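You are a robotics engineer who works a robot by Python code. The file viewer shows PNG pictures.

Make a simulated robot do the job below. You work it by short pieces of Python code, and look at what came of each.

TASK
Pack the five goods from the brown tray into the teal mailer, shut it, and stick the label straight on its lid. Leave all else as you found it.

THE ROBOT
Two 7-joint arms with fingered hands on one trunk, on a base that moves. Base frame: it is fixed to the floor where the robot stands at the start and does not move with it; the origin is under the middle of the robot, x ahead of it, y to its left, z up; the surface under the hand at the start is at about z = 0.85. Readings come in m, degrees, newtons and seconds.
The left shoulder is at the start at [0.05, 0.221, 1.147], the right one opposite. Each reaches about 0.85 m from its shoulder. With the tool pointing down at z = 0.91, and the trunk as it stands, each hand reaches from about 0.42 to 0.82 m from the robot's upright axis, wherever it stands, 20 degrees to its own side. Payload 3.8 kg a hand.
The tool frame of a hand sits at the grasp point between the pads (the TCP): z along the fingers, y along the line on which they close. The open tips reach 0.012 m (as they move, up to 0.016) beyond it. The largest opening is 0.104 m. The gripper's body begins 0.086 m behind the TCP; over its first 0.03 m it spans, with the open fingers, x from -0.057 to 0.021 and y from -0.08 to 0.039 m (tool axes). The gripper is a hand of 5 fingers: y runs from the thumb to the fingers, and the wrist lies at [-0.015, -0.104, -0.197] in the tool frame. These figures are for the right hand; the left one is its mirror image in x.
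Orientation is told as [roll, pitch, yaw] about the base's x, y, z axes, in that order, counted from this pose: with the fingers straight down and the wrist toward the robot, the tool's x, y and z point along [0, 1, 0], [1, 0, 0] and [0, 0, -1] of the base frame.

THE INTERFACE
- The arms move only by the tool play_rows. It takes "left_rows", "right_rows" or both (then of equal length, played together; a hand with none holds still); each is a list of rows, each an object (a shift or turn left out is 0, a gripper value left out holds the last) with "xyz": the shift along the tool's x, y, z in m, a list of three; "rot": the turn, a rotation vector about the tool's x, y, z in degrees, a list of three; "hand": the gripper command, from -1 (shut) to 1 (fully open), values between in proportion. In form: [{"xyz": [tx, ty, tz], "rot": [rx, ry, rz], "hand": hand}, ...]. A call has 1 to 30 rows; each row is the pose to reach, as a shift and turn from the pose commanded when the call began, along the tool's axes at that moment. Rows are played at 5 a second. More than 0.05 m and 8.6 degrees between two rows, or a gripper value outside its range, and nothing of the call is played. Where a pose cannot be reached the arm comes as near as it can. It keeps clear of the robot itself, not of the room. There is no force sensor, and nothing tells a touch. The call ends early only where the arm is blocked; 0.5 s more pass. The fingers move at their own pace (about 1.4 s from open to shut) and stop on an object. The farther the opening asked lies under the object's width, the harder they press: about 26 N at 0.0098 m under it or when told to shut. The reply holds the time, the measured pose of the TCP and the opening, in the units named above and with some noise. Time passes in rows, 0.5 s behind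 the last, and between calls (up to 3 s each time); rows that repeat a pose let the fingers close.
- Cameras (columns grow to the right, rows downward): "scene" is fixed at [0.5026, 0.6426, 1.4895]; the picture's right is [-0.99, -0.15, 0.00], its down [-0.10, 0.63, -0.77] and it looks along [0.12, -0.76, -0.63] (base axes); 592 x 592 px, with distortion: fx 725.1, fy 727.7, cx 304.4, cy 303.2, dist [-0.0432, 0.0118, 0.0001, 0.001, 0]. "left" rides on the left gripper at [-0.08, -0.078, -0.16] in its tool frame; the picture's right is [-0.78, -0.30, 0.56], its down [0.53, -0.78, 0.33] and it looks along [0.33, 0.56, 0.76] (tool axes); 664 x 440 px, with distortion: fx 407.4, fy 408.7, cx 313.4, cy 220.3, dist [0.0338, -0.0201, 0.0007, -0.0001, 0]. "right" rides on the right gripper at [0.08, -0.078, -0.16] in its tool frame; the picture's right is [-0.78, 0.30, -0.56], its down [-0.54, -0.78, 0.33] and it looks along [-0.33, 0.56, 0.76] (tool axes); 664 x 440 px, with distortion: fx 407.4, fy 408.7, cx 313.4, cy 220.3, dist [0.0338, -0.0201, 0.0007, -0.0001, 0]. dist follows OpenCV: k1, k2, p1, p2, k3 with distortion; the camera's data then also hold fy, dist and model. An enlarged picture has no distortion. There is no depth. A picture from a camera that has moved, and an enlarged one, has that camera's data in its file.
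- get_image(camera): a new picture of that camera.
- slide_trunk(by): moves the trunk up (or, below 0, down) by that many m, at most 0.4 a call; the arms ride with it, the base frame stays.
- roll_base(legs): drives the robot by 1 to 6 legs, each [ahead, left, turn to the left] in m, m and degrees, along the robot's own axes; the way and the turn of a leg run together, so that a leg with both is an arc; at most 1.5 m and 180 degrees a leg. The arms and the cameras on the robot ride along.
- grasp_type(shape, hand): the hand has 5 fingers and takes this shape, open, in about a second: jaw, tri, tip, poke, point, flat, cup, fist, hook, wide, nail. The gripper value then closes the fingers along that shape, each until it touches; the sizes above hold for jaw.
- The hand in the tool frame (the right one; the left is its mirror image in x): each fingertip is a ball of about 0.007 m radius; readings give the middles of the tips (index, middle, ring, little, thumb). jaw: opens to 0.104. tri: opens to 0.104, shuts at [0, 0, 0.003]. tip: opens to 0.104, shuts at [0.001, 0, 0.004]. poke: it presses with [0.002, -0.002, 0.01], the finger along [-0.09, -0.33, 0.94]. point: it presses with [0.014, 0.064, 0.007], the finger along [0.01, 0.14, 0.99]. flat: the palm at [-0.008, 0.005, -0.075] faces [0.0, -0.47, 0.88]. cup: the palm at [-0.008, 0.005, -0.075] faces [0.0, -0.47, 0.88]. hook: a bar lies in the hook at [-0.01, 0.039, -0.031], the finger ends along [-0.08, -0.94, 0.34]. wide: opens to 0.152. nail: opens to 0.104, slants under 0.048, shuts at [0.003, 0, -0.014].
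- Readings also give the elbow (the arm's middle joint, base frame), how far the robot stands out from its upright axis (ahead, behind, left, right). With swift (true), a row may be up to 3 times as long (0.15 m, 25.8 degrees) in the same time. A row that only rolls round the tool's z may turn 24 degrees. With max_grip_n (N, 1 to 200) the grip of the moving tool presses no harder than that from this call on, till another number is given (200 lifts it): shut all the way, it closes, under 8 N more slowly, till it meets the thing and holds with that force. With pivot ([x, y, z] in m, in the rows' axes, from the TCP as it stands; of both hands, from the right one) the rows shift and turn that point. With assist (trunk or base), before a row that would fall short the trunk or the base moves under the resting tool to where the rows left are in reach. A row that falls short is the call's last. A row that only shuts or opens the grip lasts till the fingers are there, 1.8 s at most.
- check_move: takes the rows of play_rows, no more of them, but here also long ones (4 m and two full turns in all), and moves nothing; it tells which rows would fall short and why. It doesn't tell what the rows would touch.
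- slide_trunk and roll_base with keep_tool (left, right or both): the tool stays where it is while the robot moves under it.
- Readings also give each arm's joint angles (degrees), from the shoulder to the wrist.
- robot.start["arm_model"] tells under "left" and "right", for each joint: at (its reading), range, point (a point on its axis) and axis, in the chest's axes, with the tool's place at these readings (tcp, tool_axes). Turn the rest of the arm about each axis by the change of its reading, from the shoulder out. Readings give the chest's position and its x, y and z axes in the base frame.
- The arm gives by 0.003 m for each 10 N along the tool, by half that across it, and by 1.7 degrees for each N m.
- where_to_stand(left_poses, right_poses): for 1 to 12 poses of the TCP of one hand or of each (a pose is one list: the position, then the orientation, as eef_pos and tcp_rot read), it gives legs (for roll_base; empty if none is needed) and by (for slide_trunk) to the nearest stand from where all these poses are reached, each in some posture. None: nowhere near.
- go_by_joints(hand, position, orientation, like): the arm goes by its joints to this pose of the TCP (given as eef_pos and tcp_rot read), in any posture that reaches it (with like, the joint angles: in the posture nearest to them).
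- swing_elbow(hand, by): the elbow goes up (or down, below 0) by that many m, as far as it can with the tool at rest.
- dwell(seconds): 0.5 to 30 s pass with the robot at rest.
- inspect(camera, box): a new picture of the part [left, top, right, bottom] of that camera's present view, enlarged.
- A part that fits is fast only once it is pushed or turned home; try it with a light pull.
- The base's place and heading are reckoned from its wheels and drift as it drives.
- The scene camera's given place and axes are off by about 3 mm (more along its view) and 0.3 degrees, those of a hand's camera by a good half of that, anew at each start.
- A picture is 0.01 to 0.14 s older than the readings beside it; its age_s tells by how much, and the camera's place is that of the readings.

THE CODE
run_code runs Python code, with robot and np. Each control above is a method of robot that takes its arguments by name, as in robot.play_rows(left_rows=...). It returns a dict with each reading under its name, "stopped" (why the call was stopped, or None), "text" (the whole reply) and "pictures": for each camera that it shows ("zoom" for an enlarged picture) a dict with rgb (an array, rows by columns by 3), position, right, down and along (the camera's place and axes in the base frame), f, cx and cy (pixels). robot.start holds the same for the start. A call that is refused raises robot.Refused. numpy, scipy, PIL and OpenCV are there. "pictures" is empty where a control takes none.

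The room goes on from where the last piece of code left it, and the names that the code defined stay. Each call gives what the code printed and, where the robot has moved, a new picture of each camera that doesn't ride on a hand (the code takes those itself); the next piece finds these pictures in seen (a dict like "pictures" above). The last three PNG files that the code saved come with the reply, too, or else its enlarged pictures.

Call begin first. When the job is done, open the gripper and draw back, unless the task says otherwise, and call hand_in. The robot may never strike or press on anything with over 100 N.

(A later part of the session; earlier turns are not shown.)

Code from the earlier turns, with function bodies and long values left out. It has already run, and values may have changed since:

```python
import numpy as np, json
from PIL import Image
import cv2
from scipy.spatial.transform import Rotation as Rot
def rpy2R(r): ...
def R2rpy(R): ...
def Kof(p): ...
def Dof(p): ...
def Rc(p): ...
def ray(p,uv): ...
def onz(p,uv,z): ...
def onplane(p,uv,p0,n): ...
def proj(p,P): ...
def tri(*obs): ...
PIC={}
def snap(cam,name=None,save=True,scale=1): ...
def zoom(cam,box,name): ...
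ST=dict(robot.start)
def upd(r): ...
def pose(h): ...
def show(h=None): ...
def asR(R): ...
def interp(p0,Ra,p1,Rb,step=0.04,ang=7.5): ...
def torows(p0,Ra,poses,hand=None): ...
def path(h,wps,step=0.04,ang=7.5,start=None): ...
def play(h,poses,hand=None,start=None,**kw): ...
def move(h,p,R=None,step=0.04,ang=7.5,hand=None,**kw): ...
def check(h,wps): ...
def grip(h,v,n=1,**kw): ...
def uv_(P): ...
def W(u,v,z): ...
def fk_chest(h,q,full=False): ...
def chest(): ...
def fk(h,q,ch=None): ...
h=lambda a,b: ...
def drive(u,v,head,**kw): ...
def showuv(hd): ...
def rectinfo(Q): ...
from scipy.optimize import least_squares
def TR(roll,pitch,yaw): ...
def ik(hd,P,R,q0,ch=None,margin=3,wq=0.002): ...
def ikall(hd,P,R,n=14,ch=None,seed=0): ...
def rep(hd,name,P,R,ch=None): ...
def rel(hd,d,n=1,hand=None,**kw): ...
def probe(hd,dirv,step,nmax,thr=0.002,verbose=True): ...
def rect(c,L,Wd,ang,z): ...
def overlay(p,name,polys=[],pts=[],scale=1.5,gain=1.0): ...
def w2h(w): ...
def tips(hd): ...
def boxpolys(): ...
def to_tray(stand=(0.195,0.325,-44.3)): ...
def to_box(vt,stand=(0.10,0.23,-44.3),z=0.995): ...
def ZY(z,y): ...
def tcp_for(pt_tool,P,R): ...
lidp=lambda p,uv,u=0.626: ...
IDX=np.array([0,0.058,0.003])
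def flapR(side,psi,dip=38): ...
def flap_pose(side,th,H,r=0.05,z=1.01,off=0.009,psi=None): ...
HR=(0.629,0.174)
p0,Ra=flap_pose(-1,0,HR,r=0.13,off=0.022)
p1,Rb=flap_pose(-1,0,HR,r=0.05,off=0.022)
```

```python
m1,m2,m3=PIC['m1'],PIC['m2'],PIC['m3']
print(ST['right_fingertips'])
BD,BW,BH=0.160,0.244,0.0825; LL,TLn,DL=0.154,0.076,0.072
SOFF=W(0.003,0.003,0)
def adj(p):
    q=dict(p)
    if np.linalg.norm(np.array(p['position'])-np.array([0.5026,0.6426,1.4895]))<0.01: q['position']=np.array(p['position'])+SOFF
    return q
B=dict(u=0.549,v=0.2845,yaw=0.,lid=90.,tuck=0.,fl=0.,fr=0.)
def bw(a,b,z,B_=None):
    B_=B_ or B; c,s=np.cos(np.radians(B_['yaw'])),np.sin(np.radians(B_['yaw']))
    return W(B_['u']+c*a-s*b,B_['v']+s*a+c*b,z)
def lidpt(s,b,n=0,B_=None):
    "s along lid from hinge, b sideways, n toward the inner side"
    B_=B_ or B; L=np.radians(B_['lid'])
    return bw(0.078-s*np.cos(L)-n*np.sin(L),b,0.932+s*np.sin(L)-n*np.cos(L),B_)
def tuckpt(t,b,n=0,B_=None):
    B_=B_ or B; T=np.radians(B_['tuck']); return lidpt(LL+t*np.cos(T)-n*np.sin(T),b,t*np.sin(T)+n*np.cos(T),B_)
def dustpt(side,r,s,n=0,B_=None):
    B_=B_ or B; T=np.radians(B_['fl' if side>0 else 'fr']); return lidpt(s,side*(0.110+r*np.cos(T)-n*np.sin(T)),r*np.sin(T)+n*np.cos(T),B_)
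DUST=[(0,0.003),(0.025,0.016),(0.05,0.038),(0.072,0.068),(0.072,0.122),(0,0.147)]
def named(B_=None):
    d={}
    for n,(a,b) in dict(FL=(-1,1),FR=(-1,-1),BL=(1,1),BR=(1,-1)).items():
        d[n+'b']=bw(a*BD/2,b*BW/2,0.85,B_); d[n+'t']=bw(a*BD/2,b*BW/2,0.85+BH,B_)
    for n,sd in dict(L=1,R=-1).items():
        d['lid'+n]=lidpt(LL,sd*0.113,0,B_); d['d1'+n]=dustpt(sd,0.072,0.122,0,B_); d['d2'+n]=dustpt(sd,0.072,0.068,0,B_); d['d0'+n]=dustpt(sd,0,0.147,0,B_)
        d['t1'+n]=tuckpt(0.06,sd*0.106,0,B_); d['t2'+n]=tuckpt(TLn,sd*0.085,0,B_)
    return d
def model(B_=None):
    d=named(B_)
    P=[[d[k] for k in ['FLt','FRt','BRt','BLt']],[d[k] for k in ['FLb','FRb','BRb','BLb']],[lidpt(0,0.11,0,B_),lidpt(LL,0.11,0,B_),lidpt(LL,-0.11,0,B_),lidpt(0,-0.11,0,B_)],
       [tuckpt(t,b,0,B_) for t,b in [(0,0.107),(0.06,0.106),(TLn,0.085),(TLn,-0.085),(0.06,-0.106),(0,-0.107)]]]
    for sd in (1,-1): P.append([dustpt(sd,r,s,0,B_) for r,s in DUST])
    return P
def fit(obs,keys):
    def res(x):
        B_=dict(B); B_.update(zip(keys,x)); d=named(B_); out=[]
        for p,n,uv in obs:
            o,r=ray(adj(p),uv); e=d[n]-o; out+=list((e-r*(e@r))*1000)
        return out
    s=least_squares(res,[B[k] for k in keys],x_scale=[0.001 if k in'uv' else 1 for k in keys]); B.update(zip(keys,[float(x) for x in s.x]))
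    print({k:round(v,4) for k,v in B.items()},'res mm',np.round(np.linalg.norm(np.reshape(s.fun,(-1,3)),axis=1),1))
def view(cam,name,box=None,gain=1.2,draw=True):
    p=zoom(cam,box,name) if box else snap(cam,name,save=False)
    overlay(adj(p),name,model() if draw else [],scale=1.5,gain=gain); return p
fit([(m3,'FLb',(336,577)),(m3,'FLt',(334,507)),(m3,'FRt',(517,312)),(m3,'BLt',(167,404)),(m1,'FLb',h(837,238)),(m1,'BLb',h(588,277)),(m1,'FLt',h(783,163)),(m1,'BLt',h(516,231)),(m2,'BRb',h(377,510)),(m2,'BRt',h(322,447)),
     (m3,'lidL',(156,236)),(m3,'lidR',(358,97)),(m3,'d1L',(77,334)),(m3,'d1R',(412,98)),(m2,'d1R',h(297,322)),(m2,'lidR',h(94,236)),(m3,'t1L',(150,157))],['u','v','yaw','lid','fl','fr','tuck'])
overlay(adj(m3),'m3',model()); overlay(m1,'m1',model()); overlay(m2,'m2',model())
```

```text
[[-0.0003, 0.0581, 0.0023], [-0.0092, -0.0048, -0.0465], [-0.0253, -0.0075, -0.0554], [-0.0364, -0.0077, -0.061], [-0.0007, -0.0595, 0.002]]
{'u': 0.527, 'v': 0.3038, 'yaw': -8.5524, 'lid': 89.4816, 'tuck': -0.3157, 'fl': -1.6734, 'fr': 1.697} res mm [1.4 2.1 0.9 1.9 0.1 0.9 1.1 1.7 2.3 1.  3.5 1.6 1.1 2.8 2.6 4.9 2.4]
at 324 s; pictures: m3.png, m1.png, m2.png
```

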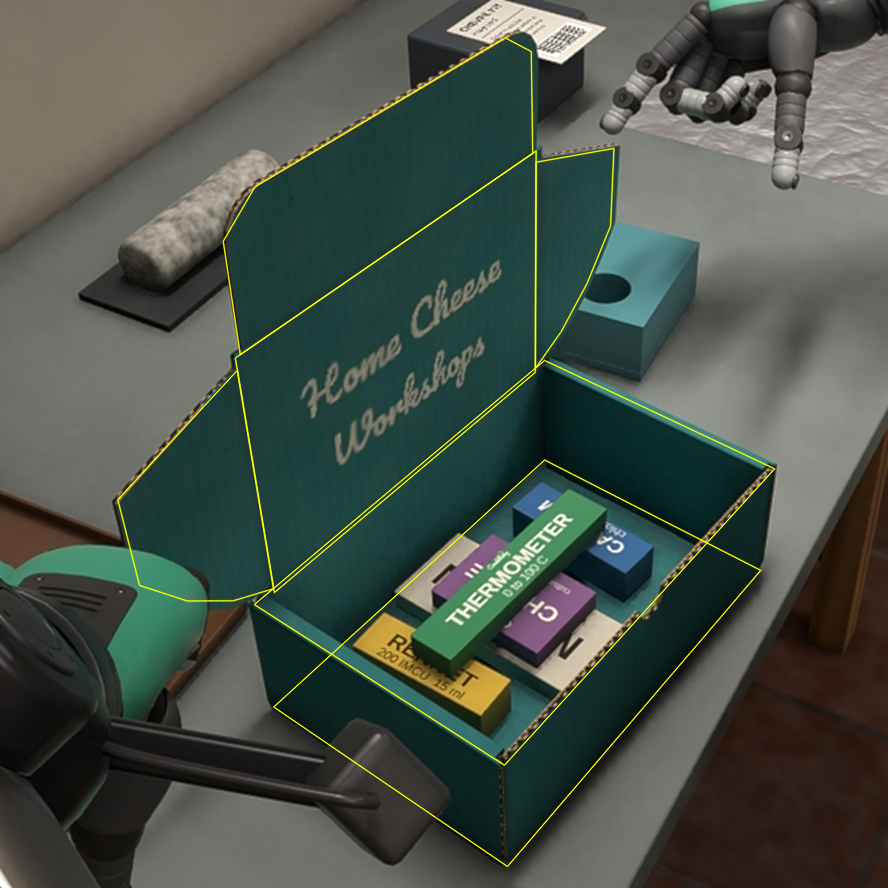

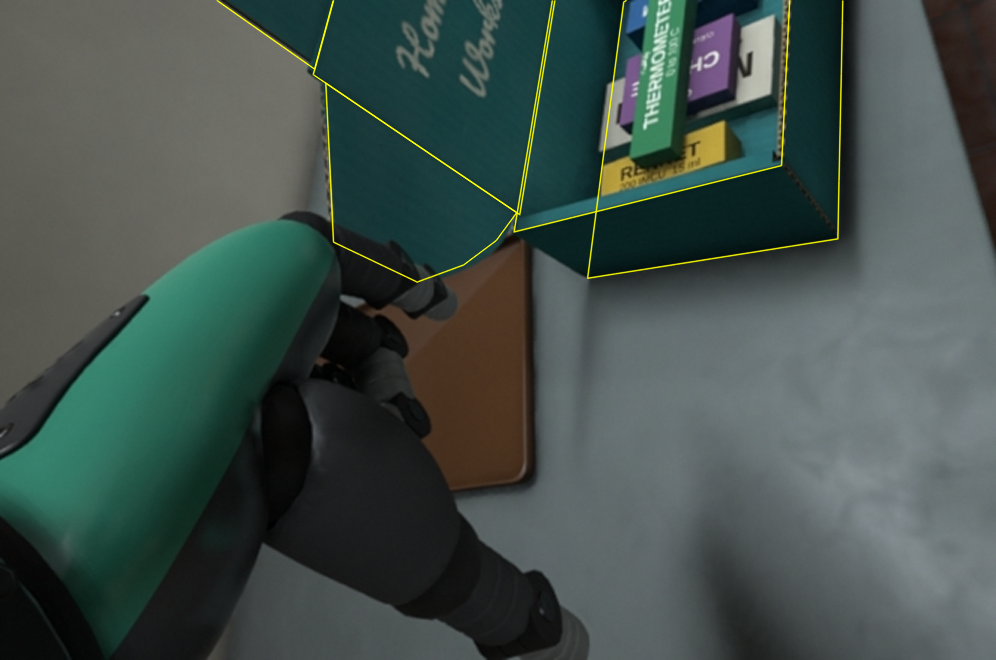

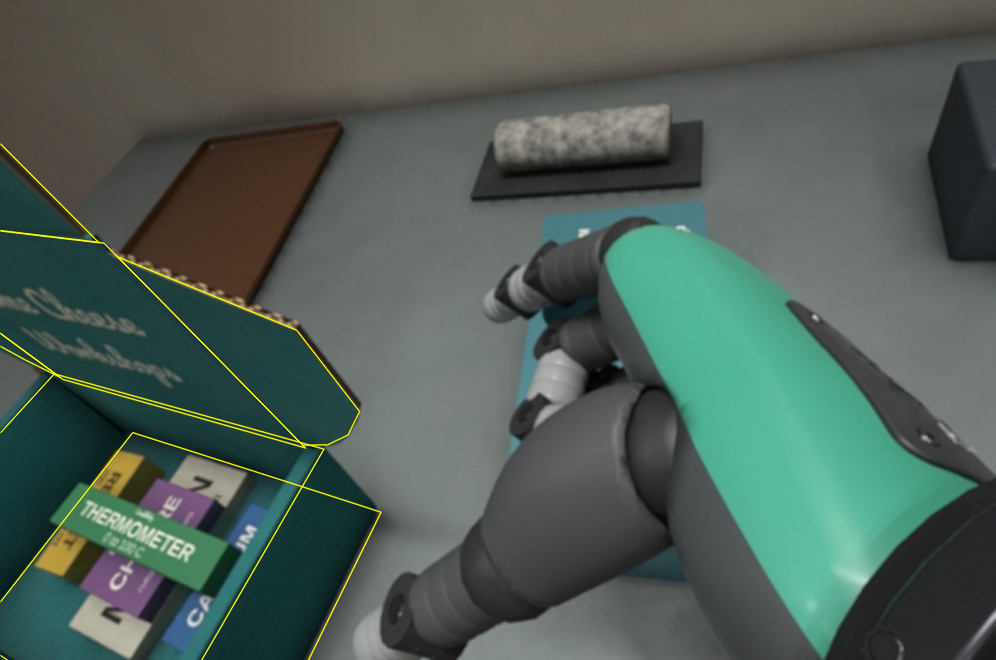

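```python
upd(robot.grasp_type(shape='tri',hand='left')); grip('left',w2h(0.04))
R=TR(0,0,-90+B['yaw']); Pg=bw(-0.025,0.117,0.921)
check('left',[(Pg+[0,0,0.06],R),(Pg,R)])
play('left',path('left',[(bw(-0.03,0.17,1.01),R),(Pg+[0,0,0.04],R)],step=0.025)); showuv('left')
view('left','m1')
```

```text
every row is in reach
left fingertips at the last pose, as now bent (base frame): [[0.611, 0.206, 0.918], [0.627, 0.199, 0.918], [0.656, 0.22, 0.978], [0.667, 0.216, 0.984], [0.644, 0.25, 0.919]]
left tcp [0.5202 0.4245 0.9617] [-0.4, 0.2, -118.2] w 0.0376 el [0.2752 0.6929 1.1031] wr [0.5522 0.5255 1.1598] j [60.6, 54.1, -52.0, 98.7, 104.3, -83.5, -60.6]
at 331 s; pictures: scene, m1.png
```

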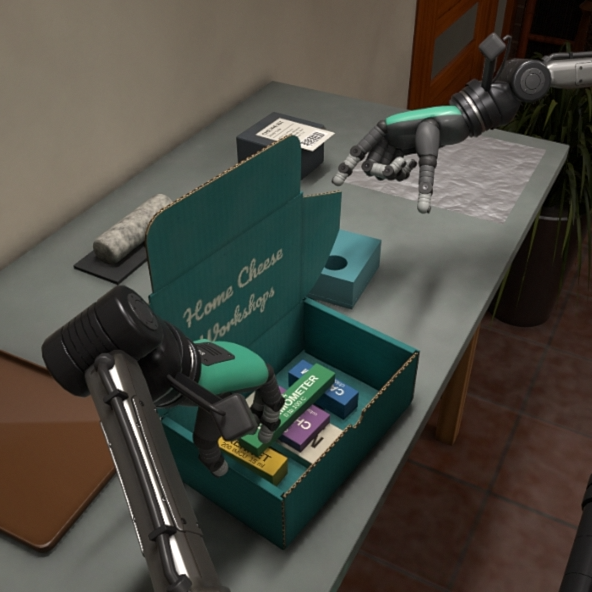

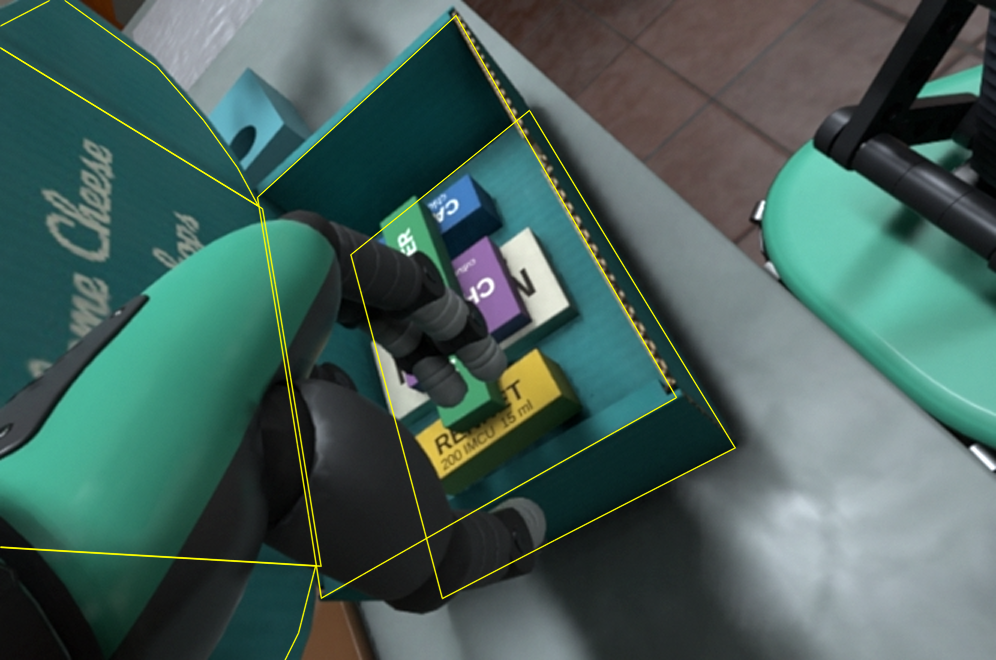

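```python
move('right',W(0.57,0.0,1.04),flapR(-1,0),hand=1)
Pg=bw(-0.025,0.1175,0.921)
move('left',Pg,R,step=0.01); showuv('left')
grip('left',-1,max_grip_n=16); grip('left',-1); showuv('left'); print(ST['left_fingertips'])
z0=pose('left')[0][2]
Bn=dict(B); Bn.update(u=0.549,v=0.2845,yaw=0.)
move('left',bw(-0.025,0.1175,z0,Bn),TR(0,0,-90),step=0.004,ang=1.0); showuv('left')
B.update(Bn); B.update(lid=90,fl=0,fr=0,tuck=0)
view('left','m1'); view('scene','m3',[80,110,420,550])
```

```text
left tcp [0.52   0.422  0.9213] [0.3, -0.1, -118.2] w 0.0376 el [0.2669 0.6928 1.0916] wr [0.55   0.5256 1.1197] j [56.4, 53.9, -53.0, 97.9, 101.9, -79.4, -64.2]
left tcp [0.5202 0.4219 0.9214] [0.4, -0.1, -118.0] w 0.0002 el [0.2669 0.6928 1.0916] wr [0.5496 0.5258 1.1192] j [56.3, 54.0, -53.0, 98.0, 101.9, -79.3, -64.1]
[[-0.0109, 0.0027, 0.0045], [0.0095, 0.0045, 0.0027], [0.0243, -0.0074, -0.064], [0.036, -0.0075, -0.0689], [0.0003, -0.0161, 0.0033]]
left tcp [0.5234 0.4028 0.9209] [-0.2, -0.2, -109.6] w 0.0001 el [0.2633 0.6903 1.0892] wr [0.5392 0.5089 1.1192] j [55.7, 53.6, -53.3, 101.1, 98.0, -74.0, -53.4]
at 341 s; pictures: scene, m1.png, m3.png
```

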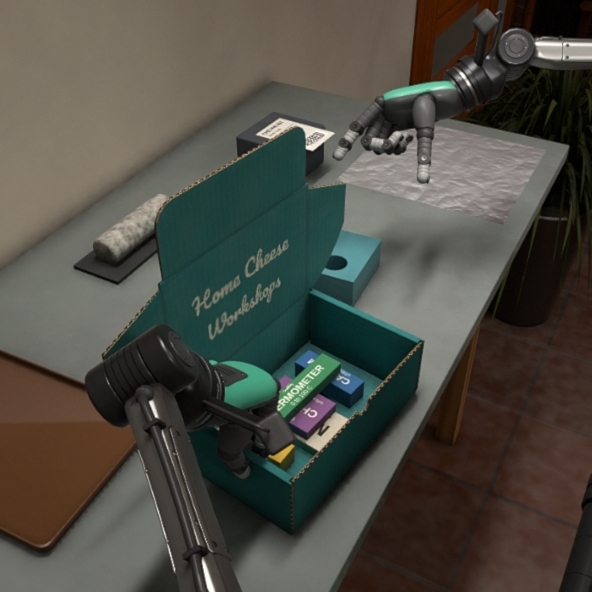

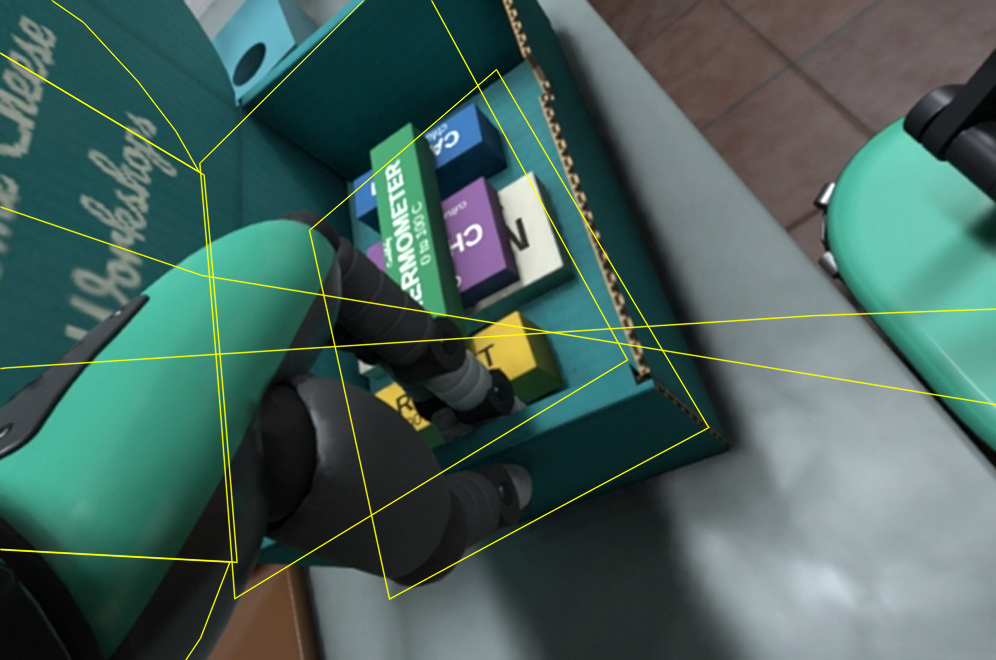

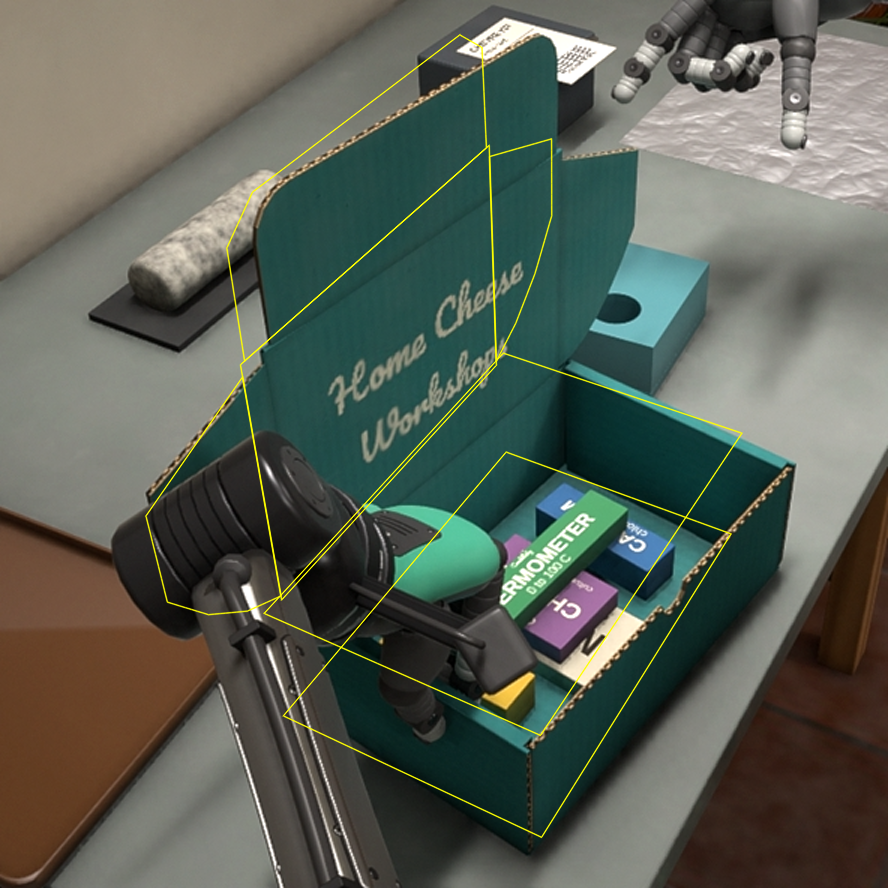

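```python
m1,m3=PIC['m1'],PIC['m3']
fit([(m3,'FLb',h(529,853)),(m3,'FLt',h(528,745)),(m3,'FRt',h(794,466)),(m3,'BRt',h(570,361)),(m1,'FLb',h(728,446)),(m1,'FLt',h(655,384)),(m1,'BRt',h(236,100))],['u','v','yaw'])
def flap_pose(side,th,r=0.055,s=0.075,off=0.0095,psi=None,B_=None,dip=38):
    B_=dict(B_ or B); B_['fl' if side>0 else 'fr']=th
    P=dustpt(side,r,s,-off,B_)
    if psi is None: psi=np.interp(th,[0,40,140,180],[0,0,35,45])
    R=Rot.from_euler('z',B_['yaw'],degrees=True).as_matrix()@flapR(side,psi,dip); return tcp_for(IDX,P,R),R
play('right',path('right',[flap_pose(-1,0,r=0.13,off=-0.025),flap_pose(-1,0,r=0.056,off=-0.022)],step=0.02)); print(uv_(tips('right')[0]))
Bn=dict(B); Bn.update(u=0.549,v=0.2845,yaw=0.)
play('right',path('right',[flap_pose(-1,0,r=0.056,off=-0.007,B_=Bn)],step=0.005)); print(uv_(tips('right')[0]))
play('right',path('right',[flap_pose(-1,0,r=0.056,off=-0.02,B_=Bn),flap_pose(-1,0,r=0.12,off=-0.02,B_=Bn)],step=0.02))
B.update(Bn)
def overlay(p,name,polys=[],pts=[],scale=1.5,gain=1.0):
    im=cv2.resize(np.clip(p['rgb']*gain,0,255).astype(np.uint8),None,fx=scale,fy=scale,interpolation=cv2.INTER_CUBIC)
    for poly in polys:
        P=np.array(poly); P=np.vstack([np.linspace(P[i],P[(i+1)%len(P)],20) for i in range(len(P))])
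        Q=(P-p['position'])@Rc(p); ok=(Q[:,2]>0.02)&(np.hypot(Q[:,0],Q[:,1])<1.25*Q[:,2])
        q=(proj(p,P)+0.5)*scale-0.5
        for i in range(len(P)-1):
            if ok[i] and ok[i+1]: cv2.line(im,tuple(int(x) for x in np.round(q[i]*16)),tuple(int(x) for x in np.round(q[i+1]*16)),(255,255,0),1,cv2.LINE_AA,4)
    for P in pts:
        q=(proj(p,P)[0]+0.5)*scale-0.5; cv2.drawMarker(im,tuple(int(round(x)) for x in q),(255,0,0),cv2.MARKER_CROSS,10,1)
    Image.fromarray(im).save(name+'.png')
view('left','m1'); view('scene','m3',[80,110,420,550]); view('right','m2')
```

```text
{'u': 0.5287, 'v': 0.283, 'yaw': -8.8234, 'lid': 90, 'tuck': 0, 'fl': 0, 'fr': 0} res mm [2.1 2.6 0.7 0.9 1.9 2.6 4. ]
[0.5574 0.1079 1.0054]
[0.615  0.1202 1.0067]
at 352 s; pictures: scene, m1.png, m3.png, m2.png
```

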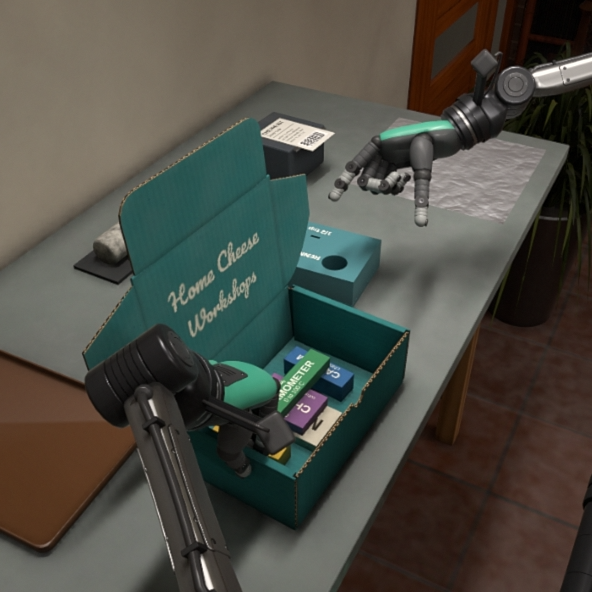

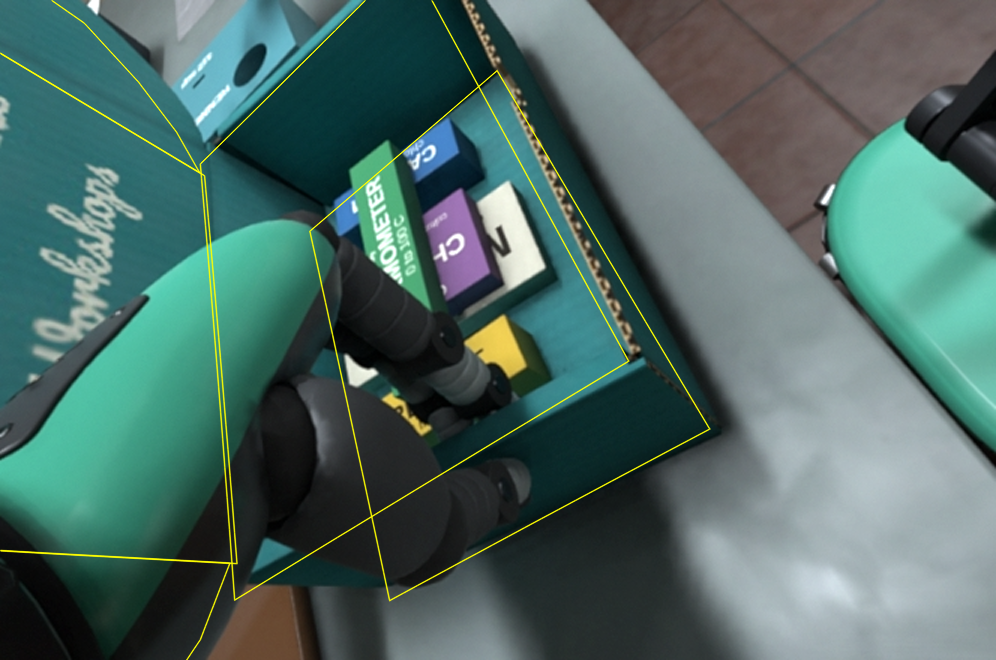

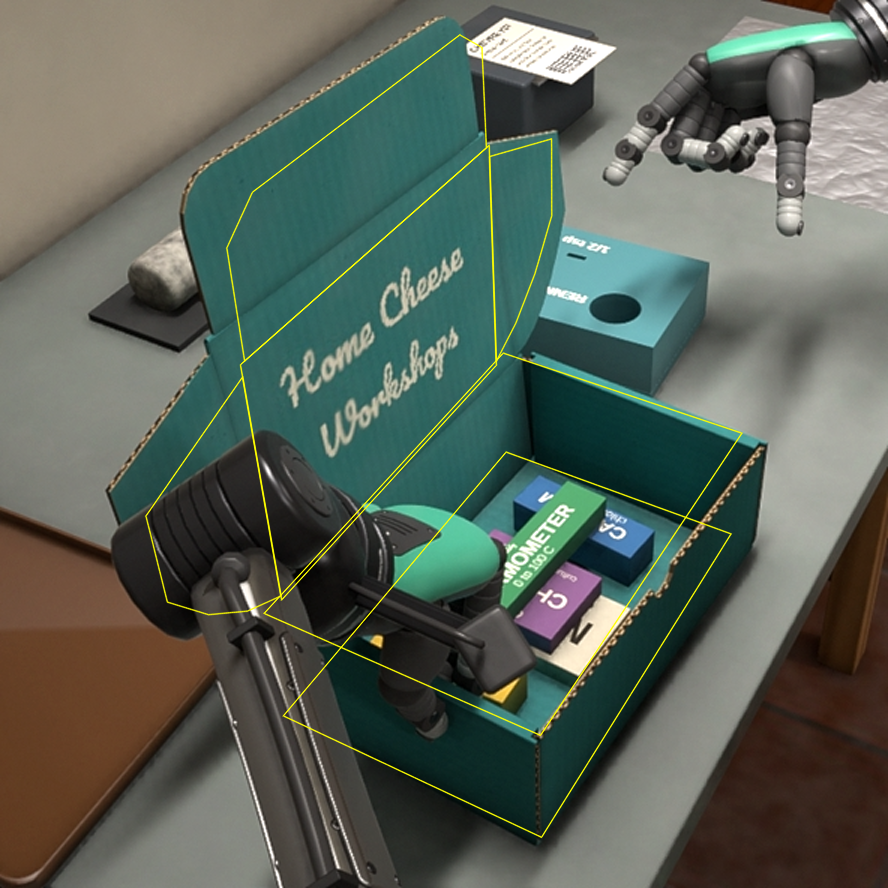

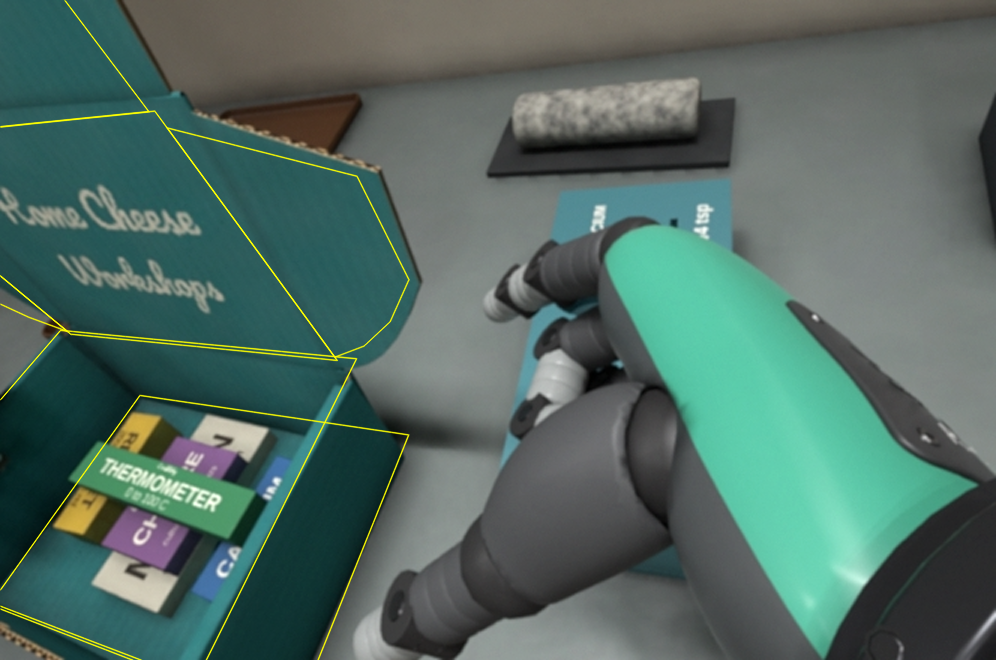

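```python
m1,m2,m3=PIC['m1'],PIC['m2'],PIC['m3']
fit([(m3,'FLb',h(539,844)),(m3,'FLt',h(537,738)),(m3,'FRt',h(767,445)),(m3,'BRt',h(534,355)),(m1,'FLb',h(720,432)),(m1,'FLt',h(647,361)),(m1,'BRt',h(212,137)),
 (m3,'lidL',h(205,341)),(m3,'lidR',h(482,133)),(m3,'d1L',h(107,491)),(m3,'d1R',h(556,131)),(m2,'d1R',h(381,168)),(m2,'d2R',h(421,281)),(m2,'lidR',h(183,93)),(m3,'t1L',h(182,215))],['u','v','yaw','lid','fl','fr','tuck'])
overlay(adj(m3),'m3',model()); overlay(m2,'m2',model())
```

```text
{'u': 0.54, 'v': 0.2825, 'yaw': -3.509, 'lid': 99.4931, 'tuck': 0.0497, 'fl': -5.05, 'fr': -3.8595} res mm [1.3 1.5 1.  1.8 1.3 2.8 2.9 2.5 1.7 2.6 3.9 1.5 3.7 3.9 3.5]
at 352 s; pictures: m3.png, m2.png
```

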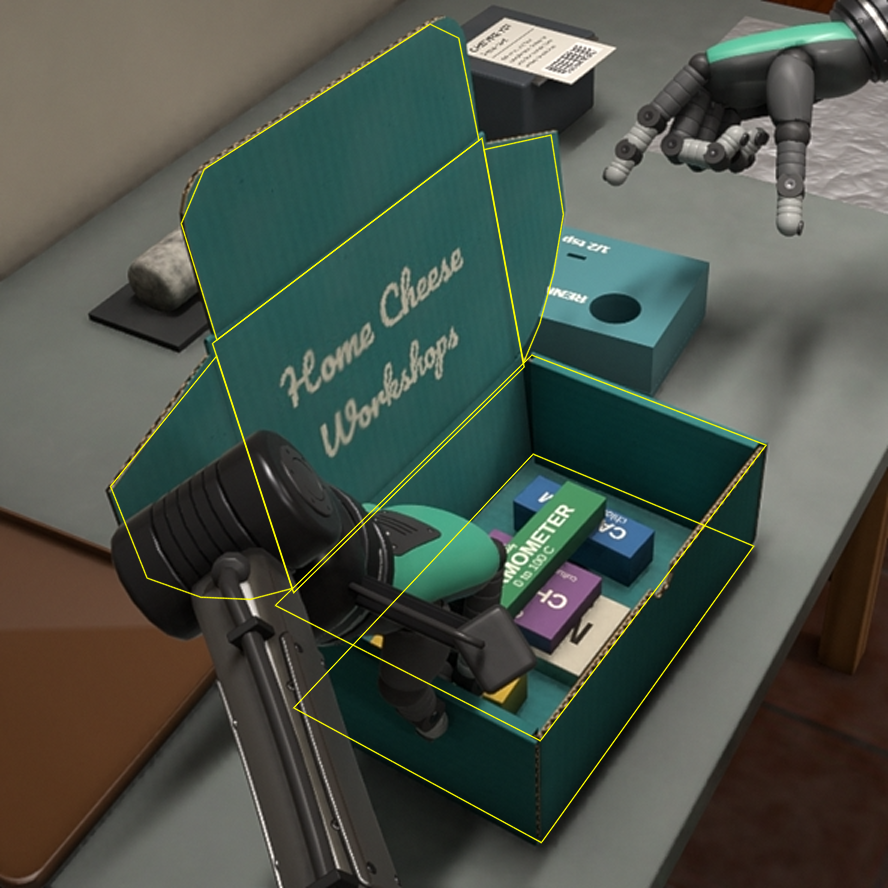

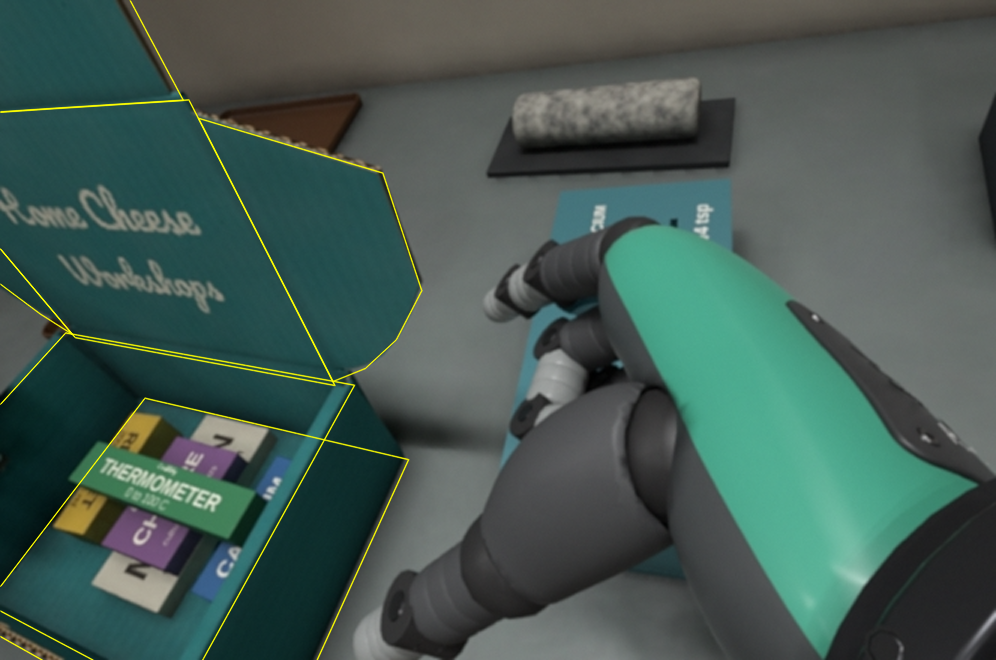

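```python
B.update(lid=100.5,fl=0,fr=0)
z0=pose('left')[0][2]
rel('left',[0,0,-0.005],2); print(pose('left')[0][2]-z0, ST['left_fingertips'])
kw=dict(s=0.046,dip=22)
wp=[flap_pose(-1,0,r=0.12,off=0.022,**kw),flap_pose(-1,0,r=0.044,off=0.02,**kw)]
check('right',wp+[flap_pose(-1,t,r=0.044,**kw) for t in (30,60,90,130)])
play('right',path('right',wp,step=0.015)); showuv('right'); print(uv_(tips('right')[0]))
play('right',[flap_pose(-1,0,r=0.044,off=0.014,**kw)]+[flap_pose(-1,t,r=0.044,**kw) for t in range(0,31,5)]); print(uv_(tips('right')[0]))
B['fr']=30
view('scene','m3',[80,100,420,540]); view('right','m2')
```

```text
0.0005999999999999339 [[-0.0084, 0.0042, 0.0053], [0.0089, 0.0051, 0.004], [0.0247, -0.0033, -0.0662], [0.037, -0.0056, -0.0702], [-0.0002, -0.0144, 0.0021]]
right hand would fall short: row 1, 2, 3, 4, 5, 6 (row 1: joint 1, 5 at its end (1 is at the shoulder); short by 0.022 m and 8.0 degrees; another posture of the arm reaches the last pose; with assist the robot looks for a place from which the rows are in reach)
right fingertips at the last pose, as now bent (base frame): [[0.611, -0.014, 0.986], [0.536, 0.008, 0.996], [0.523, 0.002, 0.984], [0.515, -0.003, 0.976], [0.543, 0.081, 0.985]]
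right tcp [0.5617 0.0493 0.9925] [59.8, -0.1, -21.3] w 0.096 el [ 0.1766 -0.253   1.2052] wr [ 0.4514 -0.1268  1.0799] j [-67.7, 99.9, 50.4, 111.0, 165.2, -15.2, -16.4]
[0.6197 0.0488 0.9913]
Traceback (most recent call last):
  File "code61", line 9, in <module>
    play('right',[flap_pose(-1,0,r=0.044,off=0.014,**kw)]+[flap_pose(-1,t,r=0.044,**kw) for t in range(0,31,5)]); print(uv_(tips('right')[0]))
    ~~~~^^^^^^^^^^^^^^^^^^^^^^^^^^^^^^^^^^^^^^^^^^^^^^^^^^^^^^^^^^^^^^^^^^^^^^^^^^^^^^^^^^^^^^^^^^^^^^^^^^^^^^^^
  File "code4", line 38, in play
    r=upd(robot.play_rows(**{h+'_rows':torows(p0,Ra,ch,hand)},**kw))
          ~~~~~~~~~~~~~~~^^^^^^^^^^^^^^^^^^^^^^^^^^^^^^^^^^^^^^^^^^
Refused: row 1 steps farther than a row can; nothing moved
at 356 s; pictures: scene
```

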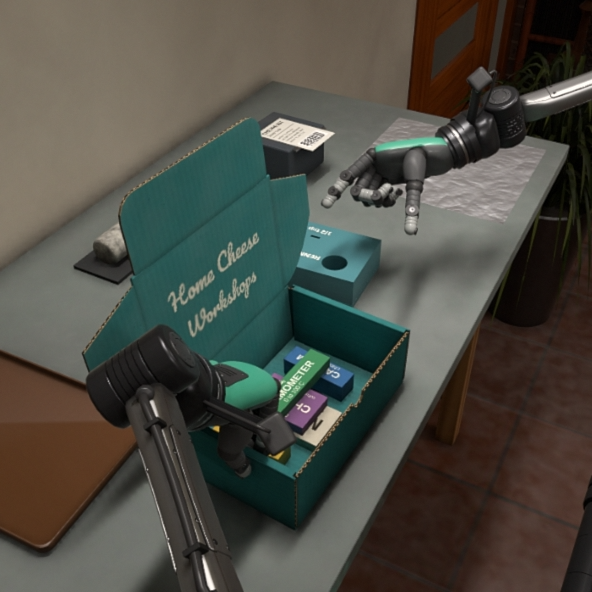

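```python
def check(h_,wps,quiet=False,start=None):
    p0,Ra=pose(h_); R=Ra; ps=[]
    for w in wps:
        R=R if w[1] is None else asR(w[1]); ps.append((np.array(w[0],float),R))
    r=robot.check_move(**{h_+'_rows':torows(p0,Ra,ps)}); t=r['text'].split('\n')[0]; ok=t.startswith('every row')
    if not ok or not quiet: print(t)
    return ok
def go(hd,wps,step=0.03,ang=7.5,hand=None,tol=0.006,**kw):
    ps=path(hd,wps,step,ang)
    idx=np.unique(np.linspace(0,len(ps)-1,min(len(ps),30)).round().astype(int))
    if not check(hd,[ps[i] for i in idx],quiet=True): raise RuntimeError('not in reach')
    r=play(hd,ps,hand,**kw)
    p,R=pose(hd); e=np.linalg.norm(p-ps[-1][0]); a=np.degrees(np.linalg.norm(Rot.from_matrix(R.T@ps[-1][1]).as_rotvec()))
    if e>tol or a>3 or r.get('stopped'): showuv(hd); raise RuntimeError(f'off by {e:.4f} m {a:.1f} deg')
    return r
for nm,(P,R) in dict(a=flap_pose(-1,0,r=0.12,off=0.022,**kw),b=flap_pose(-1,0,r=0.044,off=0.02,**kw),c=flap_pose(-1,130,r=0.044,**kw)).items():
    for q in ikall('right',P,R,n=14): print(nm,np.round(q),uv_(fk('right',q)[2][3]))
```

```text
a [  21.   -6.   32.  105. -123.   92. -169.] [0.2049 0.0442 0.9273]
a [116. -11. 144. 105. -52. -96. -72.] [0.3812 0.0647 1.2845]
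a [ 36.  76. -52. 105. -26.  20. 169.] [ 0.1663 -0.2493  1.1298]
a [  17.    1.   26.  105. -117.   85. -165.] [0.1866 0.0101 0.9212]
a [  20.   -5.   31.  105. -122.   90. -168.] [0.201  0.0375 0.9256]
a [   7.   53.   -8.  105.  -74.   38. -161.] [ 0.1378 -0.2026  1.0236]
a [  95.   77. -118.  105. -161.  -19.  -47.] [ 0.1927 -0.2509  1.1877]
a [  9.  57. -12. 105. 112. -34.  17.] [ 0.1406 -0.2151  1.0416]
a [ 106.   75. -132.  105.   29.   21.  125.] [ 0.2003 -0.2487  1.2019]
a [  13.   65.  -21.  105.  -57.   28. -169.] [ 0.1476 -0.2318  1.0727]
b [-63. 120.  34. 110.  81.  21.  83.] [ 0.2588 -0.2174  1.2391]
b [  17.  -15.   25.  110. -131.   87. -168.] [0.1896 0.0923 0.9291]
b [ 62.  71. -81. 110. -23.   7. 169.] [ 0.2073 -0.2388  1.1388]
b [  14.   -8.   19.  110. -126.   81. -163.] [0.1764 0.0562 0.9192]
b [  17.  -15.   24.  110. -131.   86. -168.] [0.1891 0.0914 0.9287]
b [  16.   53.  -23.  110.  -88.   28. -144.] [ 0.1646 -0.1988  1.026 ]
b [  94.   69. -117.  110. -126.  -10.  -80.] [ 0.2297 -0.2359  1.1857]
b [ 20.  57. -28. 110.  95. -24.  35.] [ 0.1698 -0.2094  1.0428]
b [ 42.  68. -58. 110. 120. -11.  22.] [ 0.1935 -0.2343  1.1066]
c [ 103.   43. -131.  134.  -11.  -72. -168.] [ 0.3319 -0.154   1.2166]
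c [ 14.  38. -43. 134. -17. -55. 128.] [ 0.1594 -0.1371  0.9658]
c [ 70.  53. -98. 134. -16. -66. 169.] [ 0.2786 -0.1893  1.1134]
at 356 s; pictures: none, as the robot has not moved
```

```python
go('right',[(W(0.56,0.03,1.02),flapR(-1,0,45))]); showuv('right')
upd(robot.swing_elbow(hand='right',by=-0.15)); showuv('right')
kw=dict(s=0.05,dip=38)
def fp(side,t,**k):
    k.setdefault('psi',float(np.interp(t,[0,40,140,180],[-8,-4,35,45]))); return flap_pose(side,t,**k)
wp=[fp(-1,0,r=0.12,off=0.022,**kw),fp(-1,0,r=0.05,off=0.02,**kw)]
print(check('right',wp+[fp(-1,t,r=0.05,**kw) for t in (30,60,90,130)]))
```

```text
right tcp [0.5625 0.0296 1.0216] [44.9, -0.1, -19.3] w 0.096 el [ 0.1703 -0.255   1.237 ] wr [ 0.4553 -0.1203  1.1498] j [-34.1, 101.6, 26.7, 114.6, 122.3, -22.0, 23.7]
right tcp [0.5595 0.0302 1.018 ] [44.9, 0.2, -19.3] w 0.096 el [ 0.1657 -0.2567  1.2172] wr [ 0.4563 -0.1215  1.1483] j [-45.1, 98.2, 40.0, 114.8, 115.8, -25.6, 28.2]
right hand would fall short: row 5, 6 (row 5: joint 2, 5 at its end (1 is at the shoulder); short by 0.005 m and 2.0 degrees; another posture of the arm reaches the last pose; with assist the robot looks for a place from which the rows are in reach)
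False
at 361 s; pictures: scene
```

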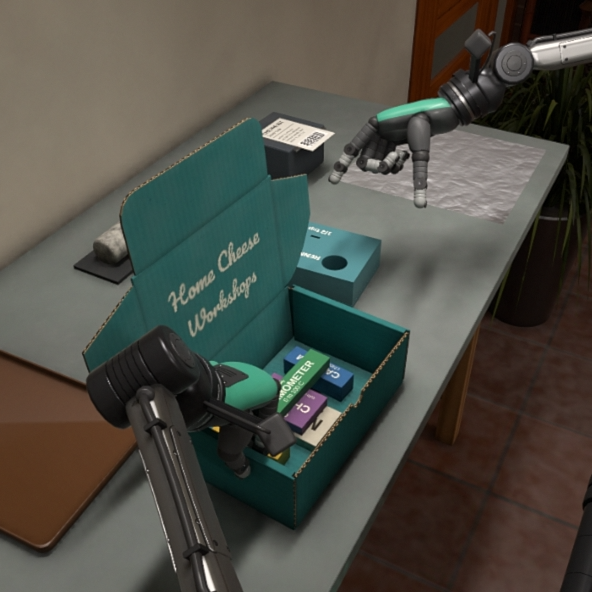

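```python
def repose(hd,P,R,like):
    q,e=ik(hd,P,R,like); assert e<2e-3,(q,e)
    r=upd(robot.go_by_joints(hand=hd,position=[float(x) for x in P],orientation=[float(x) for x in R2rpy(R)],like=[float(x) for x in q])); print(np.round(q)); showuv(hd); return r
go('right',[(W(0.53,-0.08,1.10),flapR(-1,10,52))]); showuv('right')
repose('right',W(0.54,-0.06,1.08),flapR(-1,0,48),[30,50,-20,108,100,-45,20])
print(check('right',wp+[fp(-1,t,r=0.05,**kw) for t in (15,30,45,60,75,90,110,130)]))
```

```text
right tcp [ 0.5312 -0.08    1.1026] [38.1, -0.1, -29.4] w 0.096 el [ 0.0955 -0.2601  1.1551] wr [ 0.4041 -0.1933  1.249 ] j [-30.9, 78.2, 50.3, 116.5, 98.2, -56.4, 39.0]
[ -1.  75.  19. 110. 104. -59.  26.]
right tcp [ 0.5411 -0.0599  1.0797] [41.9, 0.0, -19.4] w 0.096 el [ 0.1224 -0.2534  1.1267] wr [ 0.4358 -0.2033  1.2173] j [0.4, 73.5, 18.0, 109.8, 103.4, -59.9, 25.9]
every row is in reach
True
at 368 s; pictures: scene
```

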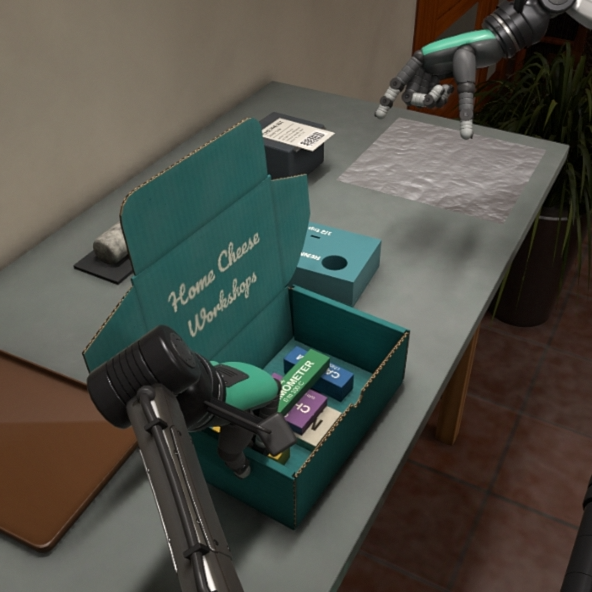

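```python
go('right',wp[:1],step=0.03); go('right',wp[1:],step=0.015); showuv('right'); print(uv_(tips('right')[0]))
go('right',[fp(-1,0,r=0.05,off=0.014,**kw)]+[fp(-1,t,r=0.05,**kw) for t in range(0,31,5)]); print(uv_(tips('right')[0]))
B['fr']=30
view('scene','m3',[80,100,420,540]); view('right','m2')
```

```text
right tcp [0.5803 0.1105 0.9803] [52.1, -0.3, -15.2] w 0.096 el [ 0.1922 -0.1988  1.0356] wr [ 0.4879 -0.0626  1.0898] j [25.0, 52.5, -22.2, 108.7, 83.7, -46.7, 34.7]
[0.638  0.116  0.9791]
[0.5912 0.1192 0.9846]
at 376 s; pictures: scene, m3.png, m2.png
```

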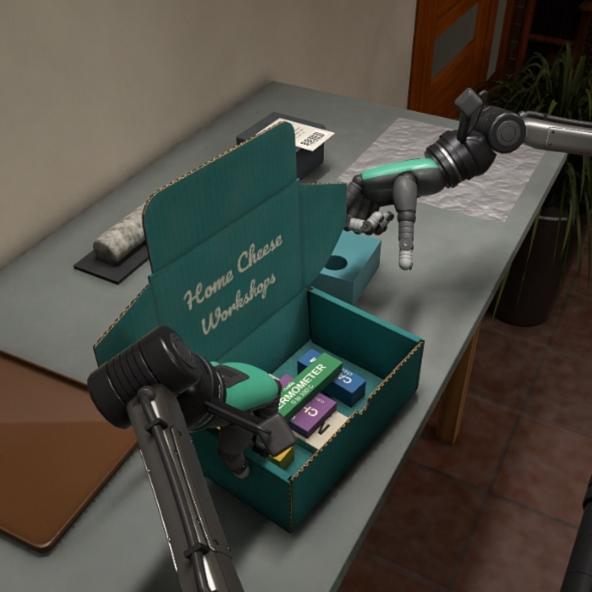

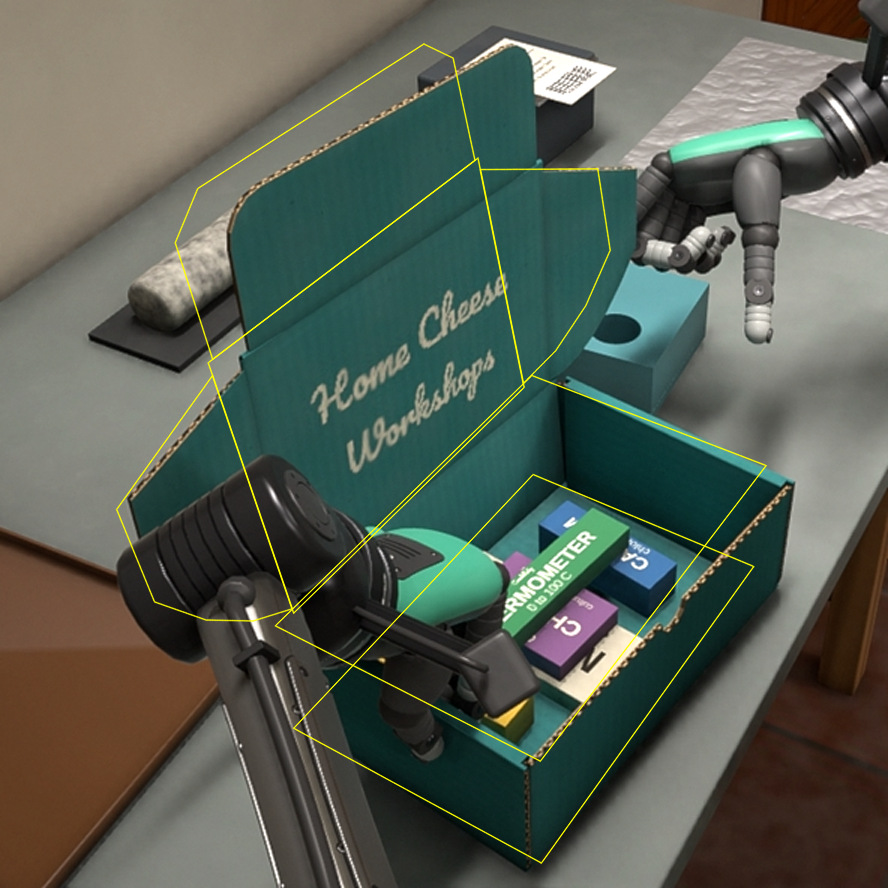

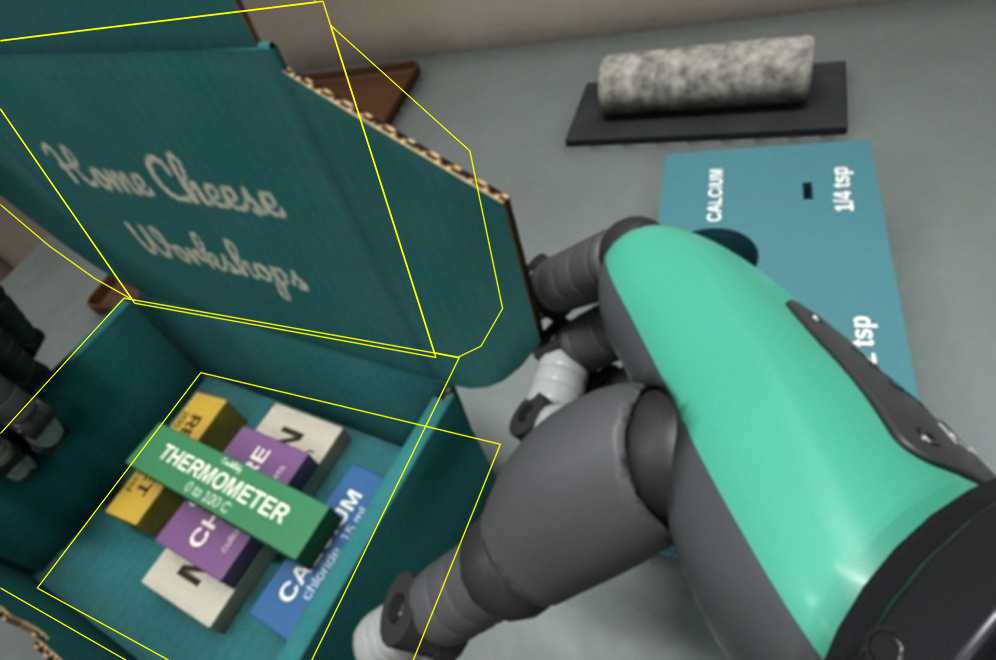

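```python
print(ST['right_fingertips'],ST['right_width'],ST['left_fingertips']); showuv('right'); showuv('left')
P,R=fp(-1,30,r=0.05,**kw); print(uv_(P),uv_(P+R@IDX))
m2,m3=PIC['m2'],PIC['m3']
fit([(m3,'FLb',h(529,871)),(m3,'FLt',h(527,768)),(m3,'FRt',h(794,485)),(m3,'BRt',h(569,378)),(m2,'BRt',h(452,390)),
 (m3,'lidL',h(241,356)),(m3,'lidR',h(541,161)),(m3,'d1L',h(128,499)),(m3,'d1R',h(636,169)),(m2,'d1R',h(507,197)),(m2,'lidR',h(272,43)),(m3,'t1L',h(228,235))],['u','v','yaw','lid','fr'])
```

```text
[[0.0002, 0.0485, 0.0035], [-0.0092, -0.0048, -0.0465], [-0.0253, -0.0075, -0.0554], [-0.0364, -0.0077, -0.061], [0.0002, -0.0589, 0.0019]] 0.096 [[-0.0083, 0.0012, 0.0034], [0.0103, 0.0049, 0.003], [0.0247, -0.0033, -0.0662], [0.037, -0.0056, -0.0702], [0.0017, -0.0165, 0.0018]]
right tcp [0.5428 0.1151 0.9866] [52.0, 0.0, -18.0] w 0.096 el [ 0.1622 -0.2164  1.0504] wr [ 0.4427 -0.0528  1.0965] j [16.2, 58.9, -18.1, 119.7, 78.0, -42.0, 45.4]
left tcp [0.5226 0.4008 0.9186] [-0.1, -0.1, -109.8] w 0.0033 el [0.2695 0.6906 1.0931] wr [0.5381 0.5061 1.1159] j [56.0, 53.6, -54.7, 100.6, 98.3, -73.0, -54.1]
[0.5429 0.1166 0.9861] [0.6008 0.1205 0.9842]
{'u': 0.531, 'v': 0.2829, 'yaw': -9.0957, 'lid': 94.7817, 'tuck': 0.0497, 'fl': 0, 'fr': 9.6034} res mm [0.9 0.7 1.2 1.9 3.3 2.3 1.  4.  1.8 1.6 4.3 2.5]
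at 376 s; pictures: none, as the robot has not moved
```

```python
rel('right',W(0.02,-0.005,0),2,hand=1); rel('right',W(0.0,-0.07,0.02),4); grip('right',1)
rel('left',[0,0,0.004],1); grip('left',w2h(0.04)); rel('left',W(0,0,0.06),3)
go('left',[(W(0.49,0.50,1.03),TR(0,-10,-60))]); 
upd(robot.grasp_type(shape='poke',hand='left')); print(ST['left_fingertips']); showuv('left')
view('left','m1',draw=False); view('scene','m3',[80,100,420,540],draw=False); view('right','m2',draw=False)
```

```text
[[-0.0024, 0.0027, 0.0052], [0.0096, -0.003, -0.0437], [0.0248, -0.0069, -0.0507], [0.0383, -0.0085, -0.0575], [-0.0108, -0.0014, -0.0363]]
left tcp [0.4903 0.4987 1.0294] [8.7, -4.7, -79.7] w 0.0002 el [0.1347 0.765  1.2049] wr [0.4164 0.5956 1.2186] j [50.0, 90.9, -41.5, 126.2, 104.7, -51.5, -31.0]
at 390 s; pictures: scene, m1.png, m3.png, m2.png
```

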